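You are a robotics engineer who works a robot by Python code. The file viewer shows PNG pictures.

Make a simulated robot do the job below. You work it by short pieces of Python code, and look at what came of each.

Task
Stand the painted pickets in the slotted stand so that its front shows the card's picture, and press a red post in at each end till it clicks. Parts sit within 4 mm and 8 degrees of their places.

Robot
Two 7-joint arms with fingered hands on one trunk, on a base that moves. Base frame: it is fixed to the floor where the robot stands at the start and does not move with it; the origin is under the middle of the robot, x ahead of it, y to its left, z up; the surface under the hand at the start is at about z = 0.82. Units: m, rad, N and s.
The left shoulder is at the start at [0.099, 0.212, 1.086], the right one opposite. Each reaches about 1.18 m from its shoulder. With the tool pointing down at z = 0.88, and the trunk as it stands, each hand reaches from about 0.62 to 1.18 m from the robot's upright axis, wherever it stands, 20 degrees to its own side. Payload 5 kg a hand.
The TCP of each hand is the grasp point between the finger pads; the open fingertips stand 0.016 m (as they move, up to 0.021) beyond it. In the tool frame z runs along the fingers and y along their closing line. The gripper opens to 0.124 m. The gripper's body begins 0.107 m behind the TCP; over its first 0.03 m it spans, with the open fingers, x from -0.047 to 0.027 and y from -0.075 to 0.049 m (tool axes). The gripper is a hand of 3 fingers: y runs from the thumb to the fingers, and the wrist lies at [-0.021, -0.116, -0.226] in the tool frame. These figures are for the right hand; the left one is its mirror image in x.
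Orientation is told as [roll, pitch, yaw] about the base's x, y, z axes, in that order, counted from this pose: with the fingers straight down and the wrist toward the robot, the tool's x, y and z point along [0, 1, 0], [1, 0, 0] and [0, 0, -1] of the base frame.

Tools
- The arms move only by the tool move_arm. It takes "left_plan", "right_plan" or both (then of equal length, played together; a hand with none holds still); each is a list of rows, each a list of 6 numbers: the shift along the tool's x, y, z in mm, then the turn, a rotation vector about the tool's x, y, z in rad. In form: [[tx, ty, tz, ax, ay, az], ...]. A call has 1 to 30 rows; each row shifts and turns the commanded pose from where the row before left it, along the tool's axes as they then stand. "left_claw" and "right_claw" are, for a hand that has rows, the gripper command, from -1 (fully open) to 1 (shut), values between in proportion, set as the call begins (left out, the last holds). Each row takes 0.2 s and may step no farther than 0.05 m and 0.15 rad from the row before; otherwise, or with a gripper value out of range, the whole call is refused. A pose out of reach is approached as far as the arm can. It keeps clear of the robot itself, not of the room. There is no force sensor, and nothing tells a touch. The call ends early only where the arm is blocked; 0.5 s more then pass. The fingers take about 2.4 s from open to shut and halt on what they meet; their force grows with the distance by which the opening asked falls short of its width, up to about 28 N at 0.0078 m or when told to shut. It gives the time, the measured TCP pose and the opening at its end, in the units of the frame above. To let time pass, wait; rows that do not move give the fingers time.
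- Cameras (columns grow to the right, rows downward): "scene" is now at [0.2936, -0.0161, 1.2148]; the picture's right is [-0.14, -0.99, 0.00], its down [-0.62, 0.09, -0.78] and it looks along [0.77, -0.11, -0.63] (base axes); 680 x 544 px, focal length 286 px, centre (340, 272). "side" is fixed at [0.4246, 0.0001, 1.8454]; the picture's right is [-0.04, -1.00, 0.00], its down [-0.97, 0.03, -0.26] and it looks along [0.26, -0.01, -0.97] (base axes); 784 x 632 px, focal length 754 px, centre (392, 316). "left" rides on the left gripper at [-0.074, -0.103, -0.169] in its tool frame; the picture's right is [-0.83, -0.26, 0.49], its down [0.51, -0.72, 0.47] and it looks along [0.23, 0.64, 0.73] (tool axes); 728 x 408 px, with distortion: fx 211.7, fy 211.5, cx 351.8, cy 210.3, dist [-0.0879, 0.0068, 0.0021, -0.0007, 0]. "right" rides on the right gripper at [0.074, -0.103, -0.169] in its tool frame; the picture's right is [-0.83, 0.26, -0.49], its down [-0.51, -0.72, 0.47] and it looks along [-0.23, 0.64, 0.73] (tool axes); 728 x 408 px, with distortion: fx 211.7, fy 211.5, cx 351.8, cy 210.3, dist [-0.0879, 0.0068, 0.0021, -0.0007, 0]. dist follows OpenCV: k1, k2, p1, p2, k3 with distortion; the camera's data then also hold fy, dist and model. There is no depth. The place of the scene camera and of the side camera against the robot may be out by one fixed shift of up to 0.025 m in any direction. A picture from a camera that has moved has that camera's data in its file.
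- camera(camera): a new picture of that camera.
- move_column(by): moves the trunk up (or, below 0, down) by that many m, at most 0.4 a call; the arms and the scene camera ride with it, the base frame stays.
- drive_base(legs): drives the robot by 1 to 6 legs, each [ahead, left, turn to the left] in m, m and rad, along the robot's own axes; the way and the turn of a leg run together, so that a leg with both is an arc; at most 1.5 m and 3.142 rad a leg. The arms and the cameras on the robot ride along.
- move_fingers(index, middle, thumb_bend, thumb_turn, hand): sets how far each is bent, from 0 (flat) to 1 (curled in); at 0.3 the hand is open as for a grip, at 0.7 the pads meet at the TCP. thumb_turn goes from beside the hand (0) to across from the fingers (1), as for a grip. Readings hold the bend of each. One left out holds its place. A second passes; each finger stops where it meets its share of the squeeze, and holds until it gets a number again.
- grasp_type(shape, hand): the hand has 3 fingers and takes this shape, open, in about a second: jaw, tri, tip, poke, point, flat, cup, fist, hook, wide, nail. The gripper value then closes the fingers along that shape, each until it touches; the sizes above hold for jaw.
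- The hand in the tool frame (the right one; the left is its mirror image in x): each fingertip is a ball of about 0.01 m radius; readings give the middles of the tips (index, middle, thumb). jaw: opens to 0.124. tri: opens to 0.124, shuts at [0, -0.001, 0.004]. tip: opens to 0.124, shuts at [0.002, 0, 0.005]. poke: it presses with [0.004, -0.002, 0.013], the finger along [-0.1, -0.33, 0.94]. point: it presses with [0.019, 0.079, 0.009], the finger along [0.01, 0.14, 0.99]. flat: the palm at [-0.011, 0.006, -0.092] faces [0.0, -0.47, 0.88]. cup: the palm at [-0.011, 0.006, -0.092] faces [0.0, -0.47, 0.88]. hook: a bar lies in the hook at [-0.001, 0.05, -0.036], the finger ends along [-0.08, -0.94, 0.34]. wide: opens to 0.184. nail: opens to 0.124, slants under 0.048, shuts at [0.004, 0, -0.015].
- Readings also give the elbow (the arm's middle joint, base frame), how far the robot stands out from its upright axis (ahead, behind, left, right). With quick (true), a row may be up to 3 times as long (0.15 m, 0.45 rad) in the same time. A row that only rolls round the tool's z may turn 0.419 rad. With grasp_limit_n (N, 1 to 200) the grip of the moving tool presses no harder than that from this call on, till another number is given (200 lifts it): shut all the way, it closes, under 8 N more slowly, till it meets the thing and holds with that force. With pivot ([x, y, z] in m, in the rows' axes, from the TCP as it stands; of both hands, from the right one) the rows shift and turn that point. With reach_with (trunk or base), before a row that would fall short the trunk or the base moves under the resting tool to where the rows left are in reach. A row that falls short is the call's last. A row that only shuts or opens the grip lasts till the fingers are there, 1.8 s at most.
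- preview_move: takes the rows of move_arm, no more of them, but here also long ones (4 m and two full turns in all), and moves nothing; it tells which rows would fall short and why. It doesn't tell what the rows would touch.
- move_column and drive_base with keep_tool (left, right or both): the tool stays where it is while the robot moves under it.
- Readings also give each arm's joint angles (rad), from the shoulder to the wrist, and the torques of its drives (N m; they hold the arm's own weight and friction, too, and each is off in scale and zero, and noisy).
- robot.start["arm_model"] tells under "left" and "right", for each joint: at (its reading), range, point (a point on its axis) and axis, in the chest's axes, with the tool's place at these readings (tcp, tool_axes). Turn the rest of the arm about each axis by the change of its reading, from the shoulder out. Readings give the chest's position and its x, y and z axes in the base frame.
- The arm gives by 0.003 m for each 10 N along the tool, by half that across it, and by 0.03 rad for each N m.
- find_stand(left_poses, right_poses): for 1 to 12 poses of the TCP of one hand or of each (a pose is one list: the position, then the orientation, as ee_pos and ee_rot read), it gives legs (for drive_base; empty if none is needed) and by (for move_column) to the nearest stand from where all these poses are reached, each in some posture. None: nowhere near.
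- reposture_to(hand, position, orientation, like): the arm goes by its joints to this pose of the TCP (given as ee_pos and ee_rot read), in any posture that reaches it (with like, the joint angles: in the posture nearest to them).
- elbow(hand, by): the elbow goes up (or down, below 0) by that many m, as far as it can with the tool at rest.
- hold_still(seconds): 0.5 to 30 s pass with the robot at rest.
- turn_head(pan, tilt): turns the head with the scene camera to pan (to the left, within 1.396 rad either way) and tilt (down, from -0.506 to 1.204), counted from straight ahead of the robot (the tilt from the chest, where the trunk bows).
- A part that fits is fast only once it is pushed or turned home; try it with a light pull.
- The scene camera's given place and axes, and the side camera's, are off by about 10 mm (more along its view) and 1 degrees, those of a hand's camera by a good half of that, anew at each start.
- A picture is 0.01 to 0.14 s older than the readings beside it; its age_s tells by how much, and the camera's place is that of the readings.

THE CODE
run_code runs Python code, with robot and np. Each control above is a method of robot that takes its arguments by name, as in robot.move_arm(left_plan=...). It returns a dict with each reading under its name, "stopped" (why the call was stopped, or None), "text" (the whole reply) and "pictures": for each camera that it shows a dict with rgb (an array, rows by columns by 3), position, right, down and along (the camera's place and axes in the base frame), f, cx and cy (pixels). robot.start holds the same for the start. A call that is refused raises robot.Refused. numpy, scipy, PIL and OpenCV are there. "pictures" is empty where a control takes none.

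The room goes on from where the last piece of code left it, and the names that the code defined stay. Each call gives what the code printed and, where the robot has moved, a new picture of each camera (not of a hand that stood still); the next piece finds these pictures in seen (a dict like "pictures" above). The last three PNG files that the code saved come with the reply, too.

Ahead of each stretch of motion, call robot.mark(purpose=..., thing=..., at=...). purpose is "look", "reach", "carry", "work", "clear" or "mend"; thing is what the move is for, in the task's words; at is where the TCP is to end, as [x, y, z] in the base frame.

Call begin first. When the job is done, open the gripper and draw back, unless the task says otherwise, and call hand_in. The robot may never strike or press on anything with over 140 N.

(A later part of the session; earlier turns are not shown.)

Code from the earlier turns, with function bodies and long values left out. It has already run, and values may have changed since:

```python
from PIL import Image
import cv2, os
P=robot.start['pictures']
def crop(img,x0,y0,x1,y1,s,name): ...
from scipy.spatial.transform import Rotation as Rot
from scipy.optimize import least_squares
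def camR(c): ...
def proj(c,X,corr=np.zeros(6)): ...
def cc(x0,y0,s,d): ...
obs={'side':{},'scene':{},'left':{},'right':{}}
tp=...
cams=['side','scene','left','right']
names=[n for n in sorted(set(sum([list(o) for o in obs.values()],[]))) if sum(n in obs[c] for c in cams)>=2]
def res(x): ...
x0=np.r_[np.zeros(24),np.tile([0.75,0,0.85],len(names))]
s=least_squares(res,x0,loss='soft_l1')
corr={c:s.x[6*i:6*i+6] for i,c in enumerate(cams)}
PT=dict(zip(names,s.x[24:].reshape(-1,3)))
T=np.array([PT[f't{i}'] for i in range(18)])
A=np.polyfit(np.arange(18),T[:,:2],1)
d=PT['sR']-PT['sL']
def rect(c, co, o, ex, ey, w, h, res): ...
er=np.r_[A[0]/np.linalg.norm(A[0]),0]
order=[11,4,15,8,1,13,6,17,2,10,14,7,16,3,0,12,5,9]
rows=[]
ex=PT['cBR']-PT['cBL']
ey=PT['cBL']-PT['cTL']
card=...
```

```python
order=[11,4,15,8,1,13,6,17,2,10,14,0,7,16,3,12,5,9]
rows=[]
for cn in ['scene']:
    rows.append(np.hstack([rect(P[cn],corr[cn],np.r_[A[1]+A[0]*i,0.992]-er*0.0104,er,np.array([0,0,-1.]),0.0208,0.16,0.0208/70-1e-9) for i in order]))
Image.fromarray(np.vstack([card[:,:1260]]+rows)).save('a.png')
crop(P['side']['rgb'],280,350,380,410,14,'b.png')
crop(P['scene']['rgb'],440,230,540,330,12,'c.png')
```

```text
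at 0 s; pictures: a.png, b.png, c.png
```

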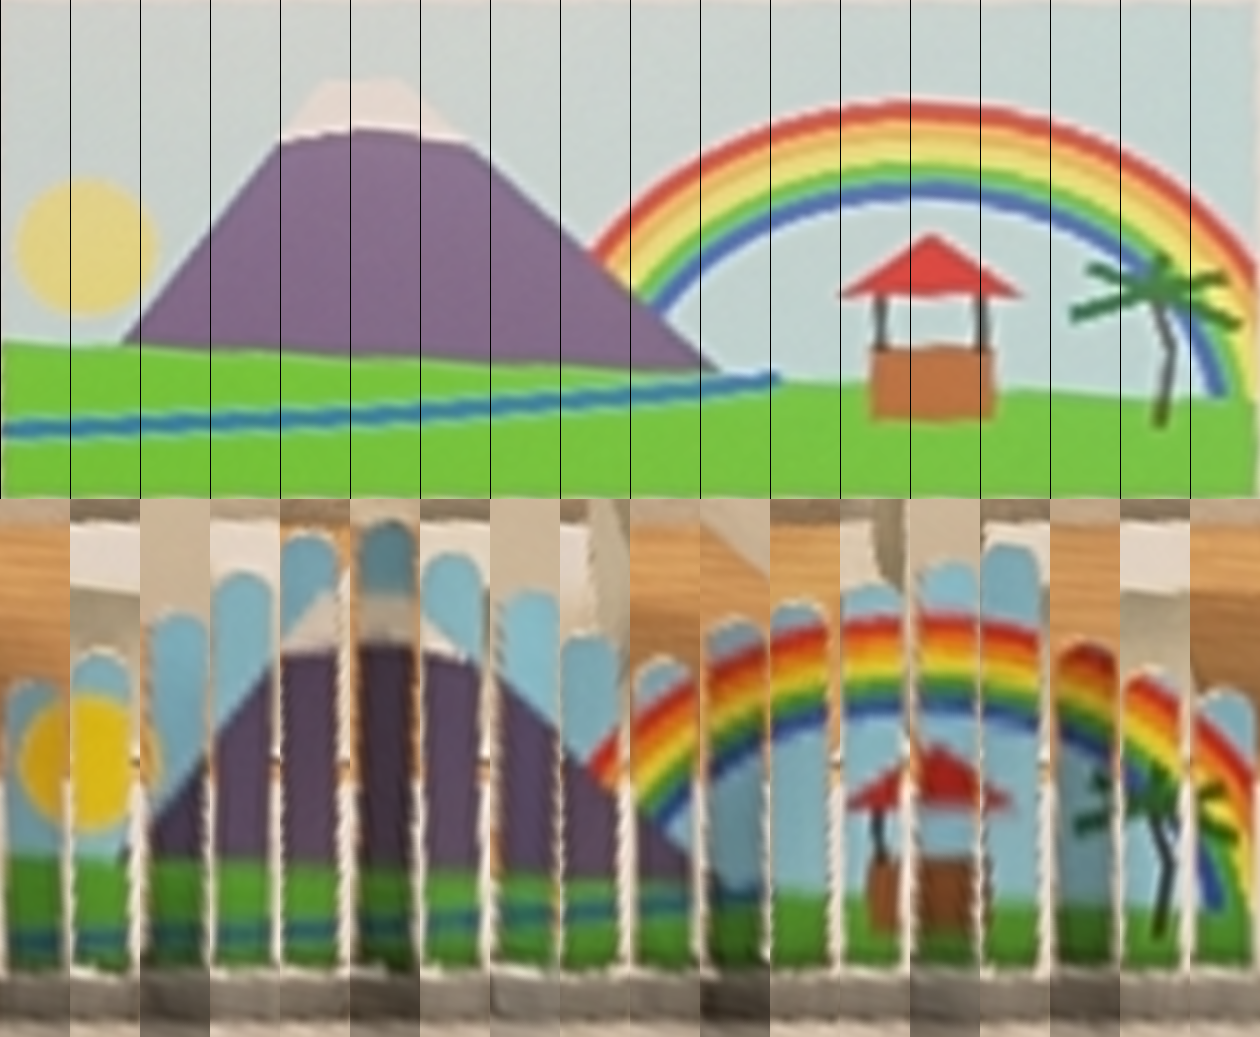

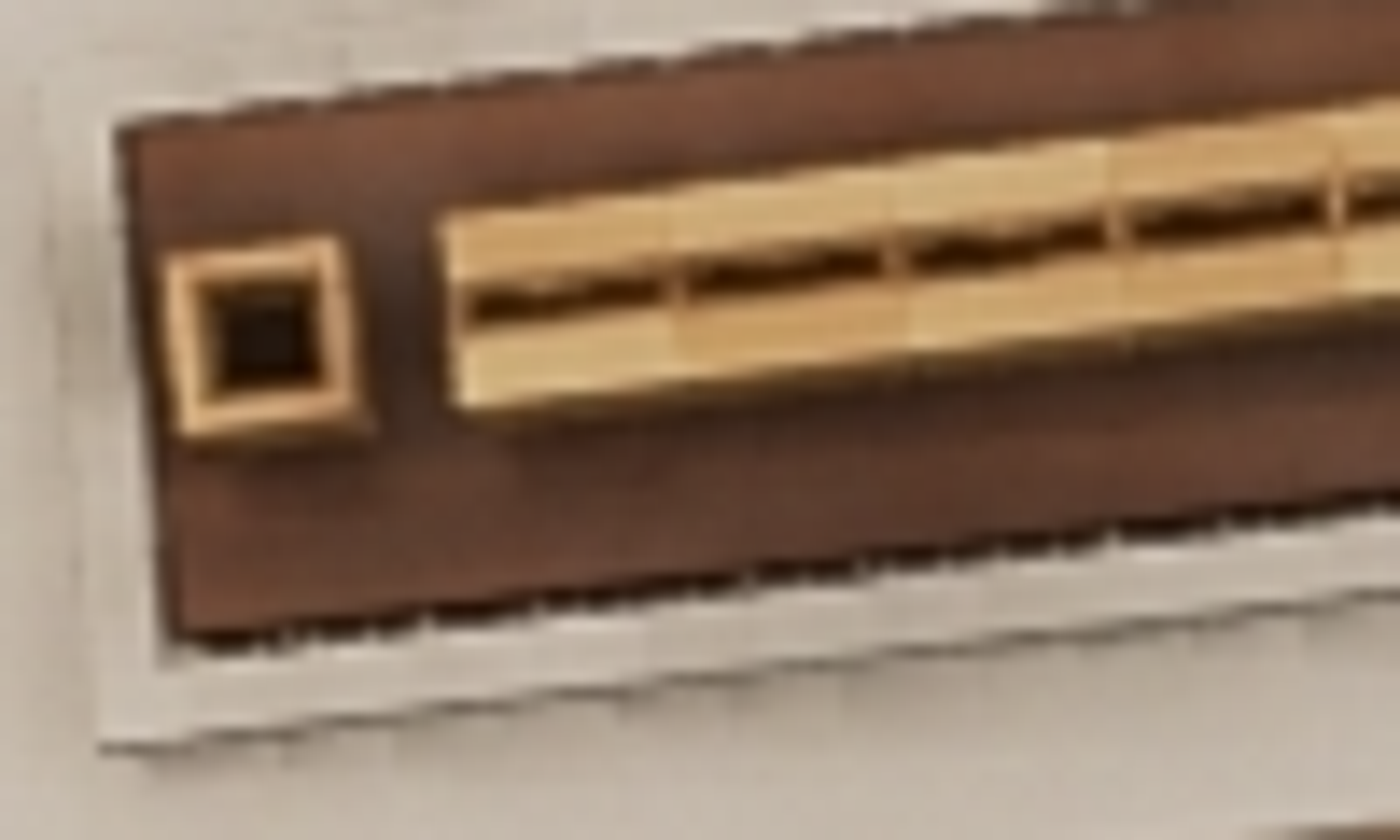

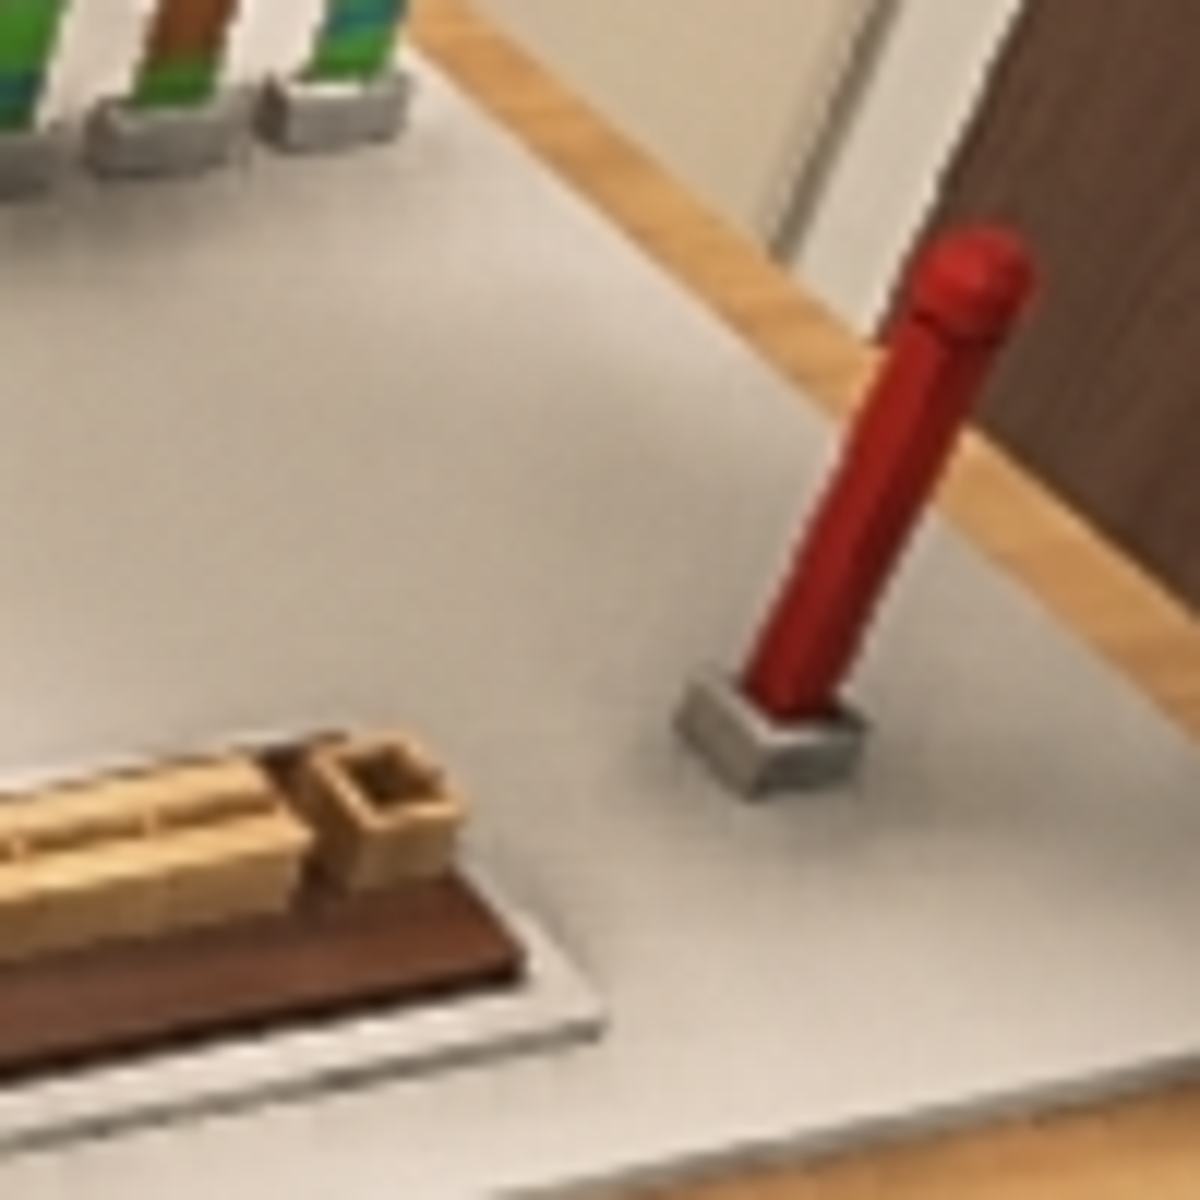

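```python
R0=np.array([[0,1,0],[1,0,0],[0,0,-1.]]).T
def toolR(rpy): return Rot.from_euler('xyz',rpy).as_matrix()@R0
YAW=0.087
poses=[[0.771,0.25,0.95,0,0,YAW],[0.827,-0.386,0.95,0,0,YAW],[0.593,0.093,0.93,0,0,YAW],[0.593,0.093,1.0,0,0,YAW],[0.605,-0.02,1.03,0,0,YAW],[0.61,-0.1,1.03,0,0,YAW],[0.624,-0.26,0.93,0,0,YAW],[0.624,-0.26,1.0,0,0,YAW],[0.649,-0.369,0.91,0,0,YAW]]
r=robot.find_stand(right_poses=poses);print(r['text'] if 'text' in r else r)
st=robot.start
def row_to(p0,R0_,p1,R1):
    return list(1000*R0_.T@(np.array(p1)-p0))+list(Rot.from_matrix(R0_.T@R1).as_rotvec())
for p in poses:
    r=robot.preview_move(right_plan=[row_to(np.array(st['right_ee_pos']),toolR(st['right_ee_rot']),p[:3],toolR(p[3:]))])
    print(p,r['text'][:400])
```

```text
legs: []
by: 0.0
[0.771, 0.25, 0.95, 0, 0, 0.087] every row is in reach
right fingertips at the last pose, as now bent (base frame): [[0.842, 0.265, 0.946], [0.845, 0.24, 0.945], [0.7, 0.244, 0.948]]
[0.827, -0.386, 0.95, 0, 0, 0.087] every row is in reach
right fingertips at the last pose, as now bent (base frame): [[0.897, -0.371, 0.946], [0.9, -0.396, 0.945], [0.756, -0.392, 0.948]]
[0.593, 0.093, 0.93, 0, 0, 0.087] every row is in reach
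right fingertips at the last pose, as now bent (base frame): [[0.664, 0.108, 0.926], [0.667, 0.083, 0.925], [0.522, 0.087, 0.928]]
[0.593, 0.093, 1.0, 0, 0, 0.087] every row is in reach
right fingertips at the last pose, as now bent (base frame): [[0.664, 0.108, 0.996], [0.667, 0.083, 0.995], [0.522, 0.087, 0.998]]
[0.605, -0.02, 1.03, 0, 0, 0.087] every row is in reach
right fingertips at the last pose, as now bent (base frame): [[0.676, -0.005, 1.026], [0.679, -0.03, 1.025], [0.534, -0.026, 1.028]]
[0.61, -0.1, 1.03, 0, 0, 0.087] every row is in reach
right fingertips at the last pose, as now bent (base frame): [[0.68, -0.085, 1.026], [0.684, -0.11, 1.025], [0.539, -0.106, 1.028]]
[0.624, -0.26, 0.93, 0, 0, 0.087] every row is in reach
right fingertips at the last pose, as now bent (base frame): [[0.694, -0.245, 0.926], [0.698, -0.27, 0.925], [0.553, -0.266, 0.928]]
[0.624, -0.26, 1.0, 0, 0, 0.087] every row is in reach
right fingertips at the last pose, as now bent (base frame): [[0.694, -0.245, 0.996], [0.698, -0.27, 0.995], [0.553, -0.266, 0.998]]
[0.649, -0.369, 0.91, 0, 0, 0.087] every row is in reach
right fingertips at the last pose, as now bent (base frame): [[0.719, -0.354, 0.906], [0.723, -0.379, 0.905], [0.578, -0.375, 0.908]]
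at 0 s; pictures: scene, side
```

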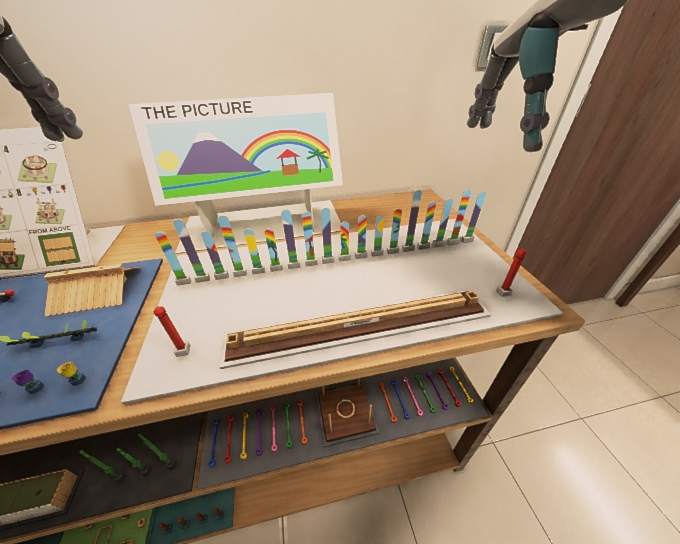

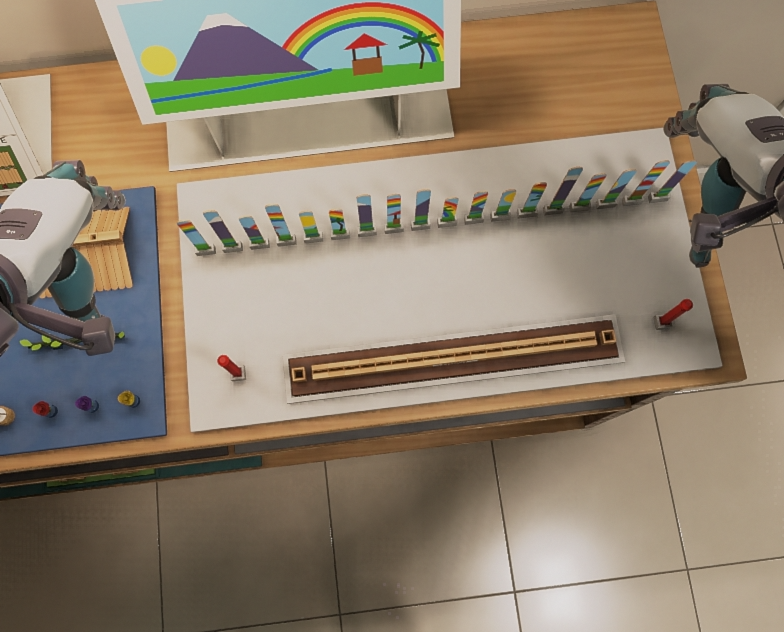

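```python
import copy
LOG=[]   # all stills with readings
def rd(r,h='right'):
    return np.array(r[h+'_ee_pos']),toolR(r[h+'_ee_rot'])
CMD={h:rd(robot.start,h) for h in ('left','right')}
last=robot.start
def show(r,h='right'):
    print('t',r['time'],'stop',r['stopped'],h,np.array(r[h+'_ee_pos']),np.array(r[h+'_ee_rot']),'open',r[h+'_opening'],'bend',r[h+'_bend'])
    print('  cmd-meas mm',1000*(CMD[h][0]-np.array(r[h+'_ee_pos'])),'tips',np.array(r[h+'_fingertips']).tolist(),'q',r[h+'_joint angles'],'chest',r['chest position'])
def path(p0,wps,blend=0.03,vmax=0.045,acc=0.018,vend=None):
    pts=[np.array(p0,float)]+[np.array(w,float) for w in wps]
    pts=[pts[0]]+[b for a,b in zip(pts,pts[1:]) if np.linalg.norm(b-a)>1e-6]
    if len(pts)==1: return np.array([pts[0]]),np.array([1.])
    dense=[pts[0]]
    for i in range(1,len(pts)-1):
        a,b,c=pts[i-1],pts[i],pts[i+1]
        la,lc=np.linalg.norm(b-a),np.linalg.norm(c-b)
        ba=min(blend,la*(0.5 if i>1 else 0.8)); bc=min(blend,lc*(0.5 if i<len(pts)-2 else 0.8))
        s0=b+(a-b)/la*ba; s1=b+(c-b)/lc*bc
        for t in np.linspace(0,1,15): dense.append((1-t)**2*s0+2*t*(1-t)*b+t*t*s1)
    dense.append(pts[-1]); dense=np.array(dense)
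    s=np.r_[0,np.cumsum(np.linalg.norm(np.diff(dense,axis=0),axis=1))];L=s[-1]
    n=1
    while True:
        k=np.arange(n); v=np.minimum(vmax,np.minimum(acc*(k+0.7),acc*(n-k-0.5)))
        if v.sum()>=L: break
        n+=1
    ss=np.cumsum(v)/v.sum()*L
    return np.array([np.interp(ss,s,dense[:,j]) for j in range(3)]).T,ss/L
def mkrows(h,wps,R1=None,rot_by=(0,1),**kw):
    p,R=CMD[h]; R1=R if R1 is None else R1
    ps,fr=path(p,wps,**kw); rv=Rot.from_matrix(R.T@R1).as_rotvec()
    rows=[];pp,Rp=p,R
    for q,f in zip(ps,fr):
        f=np.clip((f-rot_by[0])/(rot_by[1]-rot_by[0]),0,1)
        Rq=R@Rot.from_rotvec(rv*f).as_matrix(); rows.append([float(x) for x in row_to(pp,Rp,q,Rq)]); pp,Rp=q,Rq
    return rows,(pp,Rp)
def go(h,wps,R1=None,claw=None,extra={},pad=0,**kw):
    global last
    rows,end=mkrows(h,wps,R1,**kw); rows+= [[0.]*6]*pad
    a={h+'_plan':rows}
    if claw is not None: a[h+'_claw']=claw
    a.update(extra)
    r=robot.move_arm(**a); CMD[h]=end; last=r; show(r,h); return r
def snap(tag,cs=('right','scene','side','left')):
    pics={}
    for c in cs:
        r=robot.camera(camera=c); pics[c]=r['pictures'][c]
    e=dict(tag=tag,pics=pics,r={k:v for k,v in r.items() if k not in('pictures','text')}); LOG.append(e); return e
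LOG.append(dict(tag='start',pics=P,r={k:v for k,v in robot.start.items() if k not in('pictures','text')}))
tgt=np.r_[A[1]+A[0]*11,1.02]+np.array([0,-0.006,0])
robot.mark(purpose='reach',thing='picket for slot 1',at=tgt.tolist())
r=robot.grasp_type(shape='tip',hand='right'); show(r)
r=go('right',[tgt+[0,0,0.03],tgt],toolR([0,0,YAW]),claw=0.5)
print(r['text'])
e=snap('above11'); print(e['r'])
```

```text
t 0.9 stop None right [ 0.7304 -0.3234  1.1034] [0.    0.    0.001] open 0.1191 bend [0.32, 0.9, 0.3, 0.97]
  cmd-meas mm [ 0.1  0.1 -0.1] tips [[0.0016, 0.0676, 0.0042], [-0.0133, -0.004, -0.051], [-0.0001, -0.0718, 0.0019]] q [1.957, 0.97, -0.677, 1.925, -1.974, 1.808, -2.452] chest [0.0832, -0.0003, 1.0983]
t 2.8 stop None right [ 0.8077 -0.1664  1.0211] [-0.003  0.004  0.086] open 0.0332 bend [0.65, 0.94, 0.59, 1.0]
  cmd-meas mm [-0.3974 -0.6454 -1.1   ] tips [[0.0019, 0.0178, 0.004], [-0.0131, -0.0053, -0.0578], [0.0008, -0.025, 0.0027]] q [1.974, 0.723, -0.904, 1.833, -2.131, 1.686, -2.361] chest [0.0833, -0.0001, 1.0981]
time: 2.8
left_ee_pos: [0.6576, 0.2757, 1.1343]
left_ee_rot: [-0.001, 0.001, 0.002]
left_opening: 0.1234
left_shape: jaw
left_bend: [0.3, 0.3, 0.3, 0.97]
left_fingertips: [[-0.0091, 0.0715, 0.0035], [0.0166, 0.071, 0.0048], [-0.0001, -0.0727, 0.002]]
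left_joint angles: [1.958, 0.897, -0.555, 2.082, 1.213, -2.011, 0.833]
left_joint torques: [33.18, 7.37, 12.88, -2.2, -0.6, 1.09, -0.04]
left_elbow: [0.4079, 0.5749, 1.0405]
right_ee_pos: [0.8077, -0.1664, 1.0211]
right_ee_rot: [-0.003, 0.004, 0.086]
right_opening: 0.0332
right_shape: tip
right_bend: [0.65, 0.94, 0.59, 1.0]
right_fingertips: [[0.0019, 0.0178, 0.004], [-0.0131, -0.0053, -0.0578], [0.0008, -0.025, 0.0027]]
right_joint angles: [1.974, 0.723, -0.904, 1.833, -2.131, 1.686, -2.361]
right_joint torques: [38.1, 1.39, 18.86, 1.62, -0.88, -0.98, -0.11]
right_elbow: [0.472, -0.5073, 1.0211]
right joints allow a turn about the tool's z of: [4.712, -0.524]
trunk travel left (down, up): [-0.275, 0.288]
robot x, y, heading: [-0.0016, 0.003, -0.002]
stands out: [0.863, 0.297, 0.671, 0.602]
chest position: [0.0833, -0.0001, 1.0981]
chest axes: [[0.8073, -0.0001, -0.5902], [0.0, 1.0, -0.0002], [0.5902, 0.0001, 0.8073]]
head pan, tilt: [-0.14, 0.681]
{'stopped': None, 'taken': ''}
at 3 s; pictures: scene, right, side
```

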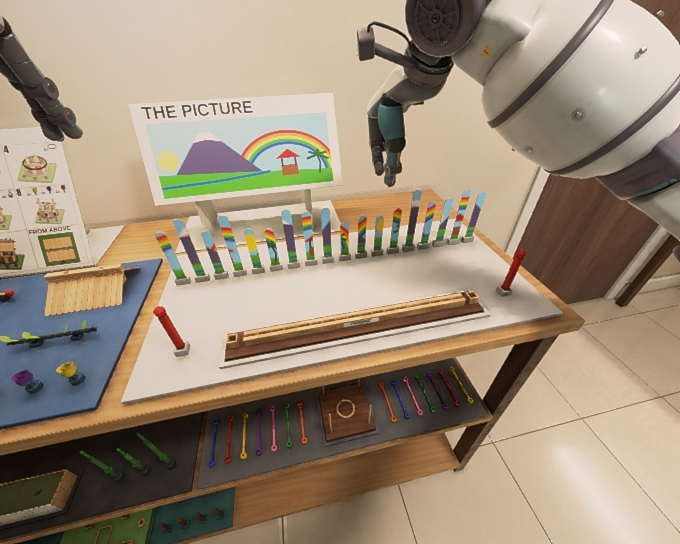

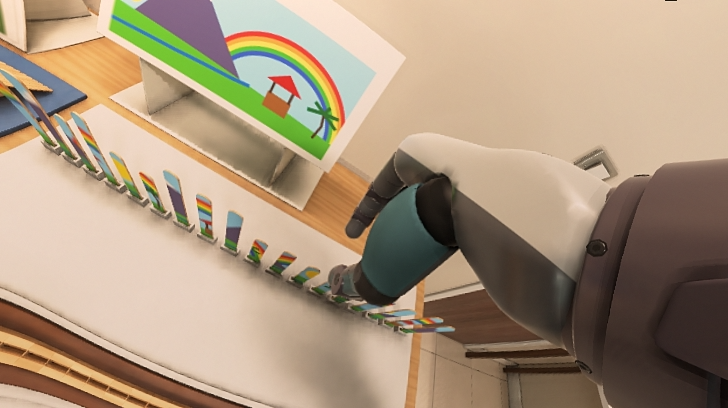

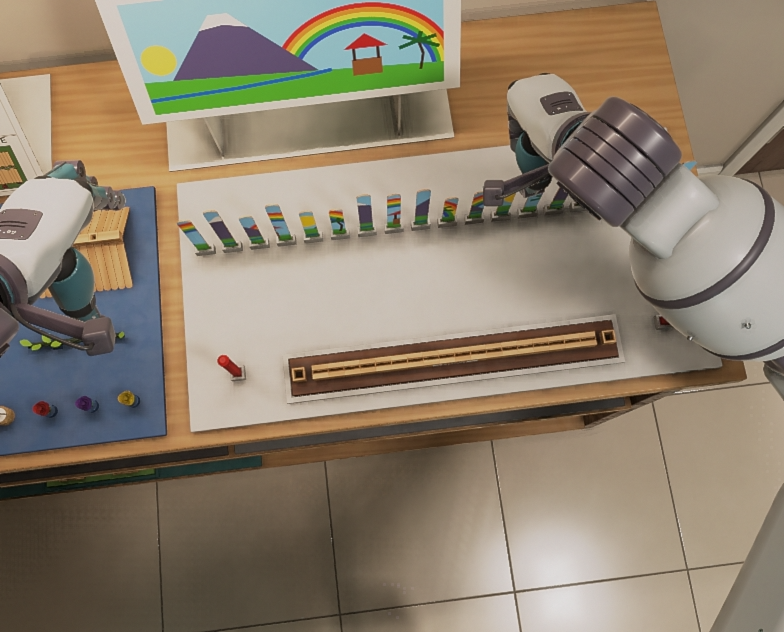

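```python
AM=robot.start['arm_model']
def fk(h,q,r=None):
    r=last if r is None else r
    m=AM[h]; Rm=np.eye(3); t=np.zeros(3); pts=[]
    for i in range(7):
        a=np.array(m['axis'][i]);a/=np.linalg.norm(a); p=np.array(m['point'][i])
        pts.append(Rm@p+t)
        Ri=Rot.from_rotvec(a*(q[i]-m['at'][i])).as_matrix()
        t=t+Rm@(p-Ri@p); Rm=Rm@Ri
    C=np.array(r['chest axes']).T; c=np.array(r['chest position'])
    return C@(Rm@np.array(m['tcp'])+t)+c, C@Rm@np.array(m['tool_axes']).T, np.array(pts)@C.T+c
p,R,pts=fk('right',last['right_joint angles']);print(p,R,pts)
def ik(h,p,R,q0,ez=None):
    lo,hi=np.array(AM[h]['range']).T
    def f(q):
        a,b,pts=fk(h,q); r=[(a-p)*100,Rot.from_matrix(R.T@b).as_rotvec()*30,0.02*(q-q0)]
        if ez is not None: r.append([(pts[3][2]-ez)*10])
        return np.concatenate(r)
    s=least_squares(f,np.clip(q0,lo+1e-3,hi-1e-3),bounds=(lo,hi)); return s.x,fk(h,s.x)[2],s.cost
q0=np.array(last['right_joint angles'])
for pp in [[0.771,0.25,0.947],[0.788,0.063,0.925],[0.80,-0.087,0.92],[0.827,-0.386,0.95],[0.593,0.093,0.94],[0.593,0.093,1.03],[0.624,-0.26,0.935]]:
    for ez in (None,1.15):
        q,pts,c=ik('right',np.array(pp),toolR([0,0,YAW]),q0,ez); print(pp,ez,q.round(2),'elb',pts[3].round(3),'wr',pts[5].round(3),round(c,3))
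E=LOG[-1]['pics']
crop(E['right']['rgb'],220,170,470,350,6,'a.png')
crop(E['scene']['rgb'],330,110,460,270,8,'b.png')
```

```text
[ 0.8082 -0.1673  1.0214] [[-0.0853  0.9964 -0.0035]
 [ 0.9963  0.0853 -0.0037]
 [-0.0035 -0.0038 -1.    ]] [[ 0.0994 -0.1281  1.0863]
 [ 0.0994 -0.2118  1.0863]
 [ 0.2042 -0.3068  1.062 ]
 [ 0.4721 -0.5072  1.0227]
 [ 0.5649 -0.42    1.0937]
 [ 0.6955 -0.1976  1.2475]
 [ 0.7283 -0.1949  1.2035]]
[0.771, 0.25, 0.947] None [ 2.02  0.02 -1.17  1.54 -2.42  1.76 -1.97] elb [ 0.573 -0.186  1.014] wr [0.658 0.219 1.173] 0.0
[0.771, 0.25, 0.947] 1.15 [ 2.33  0.08 -1.54  1.54 -2.08  1.49 -1.75] elb [ 0.575 -0.216  1.15 ] wr [0.658 0.219 1.173] 0.0
[0.788, 0.063, 0.925] None [ 1.92  0.37 -1.09  1.8  -2.37  1.72 -2.08] elb [ 0.544 -0.355  0.977] wr [0.675 0.032 1.151] 0.0
[0.788, 0.063, 0.925] 1.15 [ 2.35  0.46 -1.61  1.8  -2.06  1.38 -1.82] elb [ 0.54  -0.391  1.15 ] wr [0.675 0.032 1.151] 0.0
[0.8, -0.087, 0.92] None [ 1.86  0.64 -1.    1.89 -2.28  1.63 -2.22] elb [ 0.485 -0.472  0.97 ] wr [ 0.687 -0.118  1.146] 0.0
[0.8, -0.087, 0.92] 1.15 [ 2.38  0.74 -1.67  1.89 -2.02  1.26 -1.98] elb [ 0.473 -0.506  1.15 ] wr [ 0.687 -0.118  1.146] 0.0
[0.827, -0.386, 0.95] None [ 1.8   1.04 -0.83  1.72 -2.02  1.4  -2.69] elb [ 0.353 -0.61   1.004] wr [ 0.714 -0.417  1.176] 0.0
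[0.827, -0.386, 0.95] 1.15 [ 2.51  1.13 -1.78  1.72 -1.77  1.06 -2.57] elb [ 0.326 -0.63   1.15 ] wr [ 0.714 -0.417  1.176] 0.0
[0.593, 0.093, 0.94] None [ 1.95  0.33 -1.14  2.22 -2.27  2.01 -1.7 ] elb [ 0.552 -0.337  0.986] wr [0.48  0.062 1.166] 0.0
[0.593, 0.093, 0.94] 1.15 [ 2.34  0.42 -1.51  2.22 -2.04  1.67 -1.47] elb [ 0.546 -0.376  1.15 ] wr [0.48  0.062 1.166] 0.0
[0.593, 0.093, 1.03] None [ 2.15  0.33 -1.11  2.16 -2.06  2.01 -1.66] elb [ 0.563 -0.336  1.078] wr [0.48  0.062 1.256] 0.0
[0.593, 0.093, 1.03] 1.15 [ 2.32  0.39 -1.27  2.16 -1.95  1.84 -1.58] elb [ 0.55  -0.363  1.15 ] wr [0.48  0.062 1.256] 0.0
[0.624, -0.26, 0.935] None [ 1.75  1.2  -0.86  2.34 -2.02  1.52 -2.2 ] elb [ 0.288 -0.648  1.021] wr [ 0.511 -0.291  1.161] 0.0
[0.624, -0.26, 0.935] 1.15 [ 2.63  1.27 -1.85  2.34 -1.94  1.23 -2.08] elb [ 0.263 -0.658  1.15 ] wr [ 0.511 -0.291  1.161] 0.0
at 3 s; pictures: a.png, b.png
```

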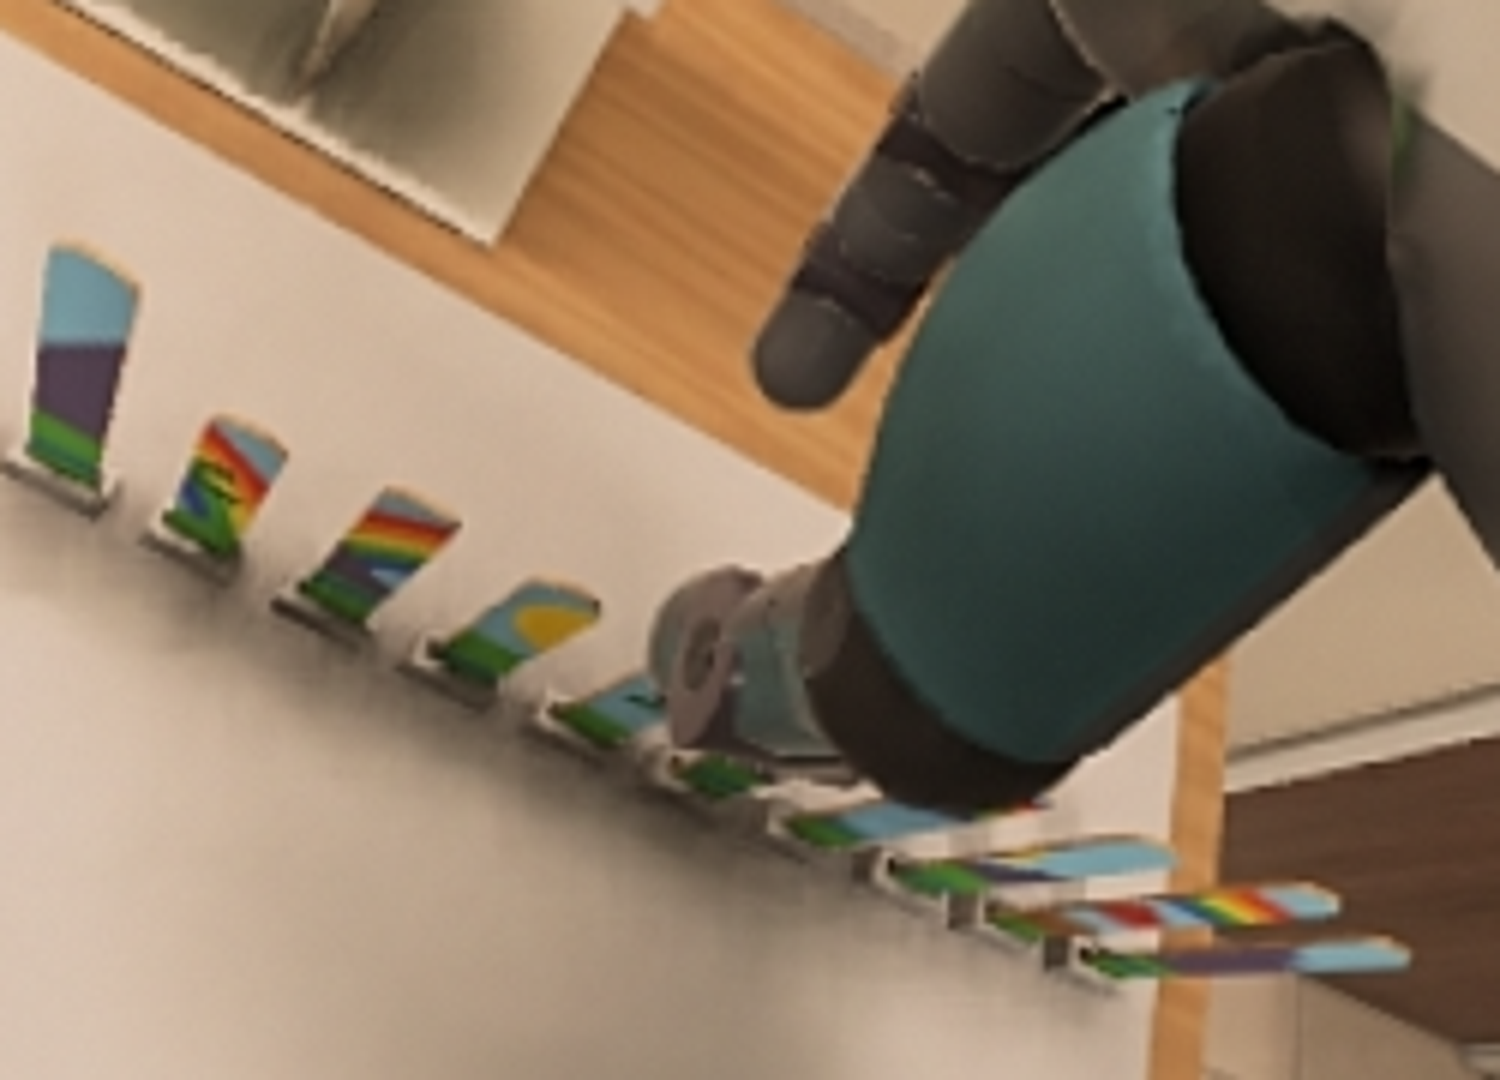

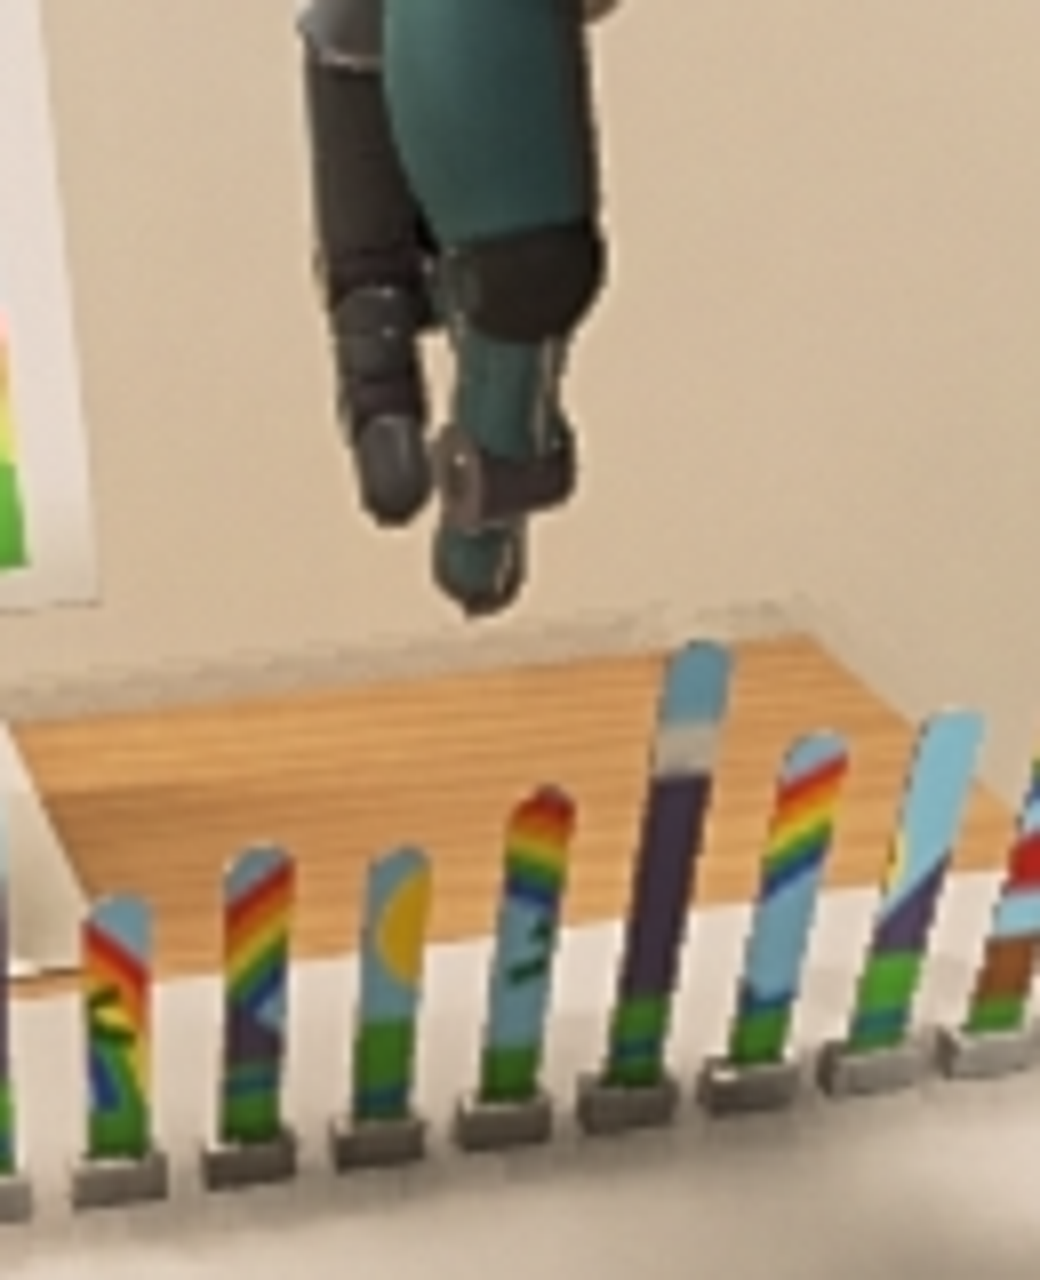

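```python
LOG[-1]['r']={k:v for k,v in last.items() if k not in('pictures','text')}
def snap(tag,cs=('right','scene','side','left')):
    pics={}
    for c in cs:
        r=robot.camera(camera=c); pics[c]=r['pictures'][c]
    e=dict(tag=tag,pics=pics,r={k:v for k,v in last.items() if k not in('pictures','text')}); LOG.append(e); return e
last=robot.elbow(hand='right',by=0.16); show(last); print(last['right_elbow'])
e=snap('above11b')
for L_ in LOG:
    c=L_['pics']['right']; p,R=rd(L_['r'])
    print(R.T@(c['position']-p), (R.T@camR(c)).T.ravel(), L_['pics']['scene']['position'],L_['pics']['scene']['along'])
E=e['pics']
crop(E['right']['rgb'],0,0,364,204,4,'a.png')
crop(E['right']['rgb'],120,160,470,350,4.4,'b.png')
crop(E['scene']['rgb'],350,150,420,220,14,'c.png')
```

```text
t 4.8 stop None right [ 0.8083 -0.1675  1.0212] [-0.001  0.003  0.086] open 0.0299 bend [0.59, 0.93, 0.6, 1.0]
  cmd-meas mm [-0.9974  0.4546 -1.2   ] tips [[0.0008, 0.0248, 0.0052], [-0.0131, -0.0046, -0.0562], [-0.0002, -0.0265, 0.0029]] q [2.475, 0.846, -1.578, 1.833, -1.857, 1.323, -2.197] chest [0.0838, 0.0007, 1.0963]
[0.4305, -0.5477, 1.1753]
[ 0.0741 -0.1035 -0.1695] [-0.8311  0.2598 -0.4917 -0.5055 -0.7216  0.473  -0.2319  0.6417  0.7311] [ 0.2936 -0.0161  1.2148] [ 0.7697 -0.1075 -0.6293]
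[ 0.0734 -0.1012 -0.1697] [-0.8294  0.261  -0.4939 -0.5073 -0.722   0.4705 -0.2338  0.6408  0.7312] [ 0.2937 -0.0159  1.2146] [ 0.7697 -0.1076 -0.6293]
[ 0.0741 -0.1034 -0.1693] [-0.8293  0.2615 -0.4937 -0.5076 -0.722   0.4702 -0.2335  0.6406  0.7315] [ 0.2945 -0.0163  1.2127] [ 0.7695 -0.1074 -0.6295]
at 5 s; pictures: scene, right, side, a.png, b.png, c.png
```

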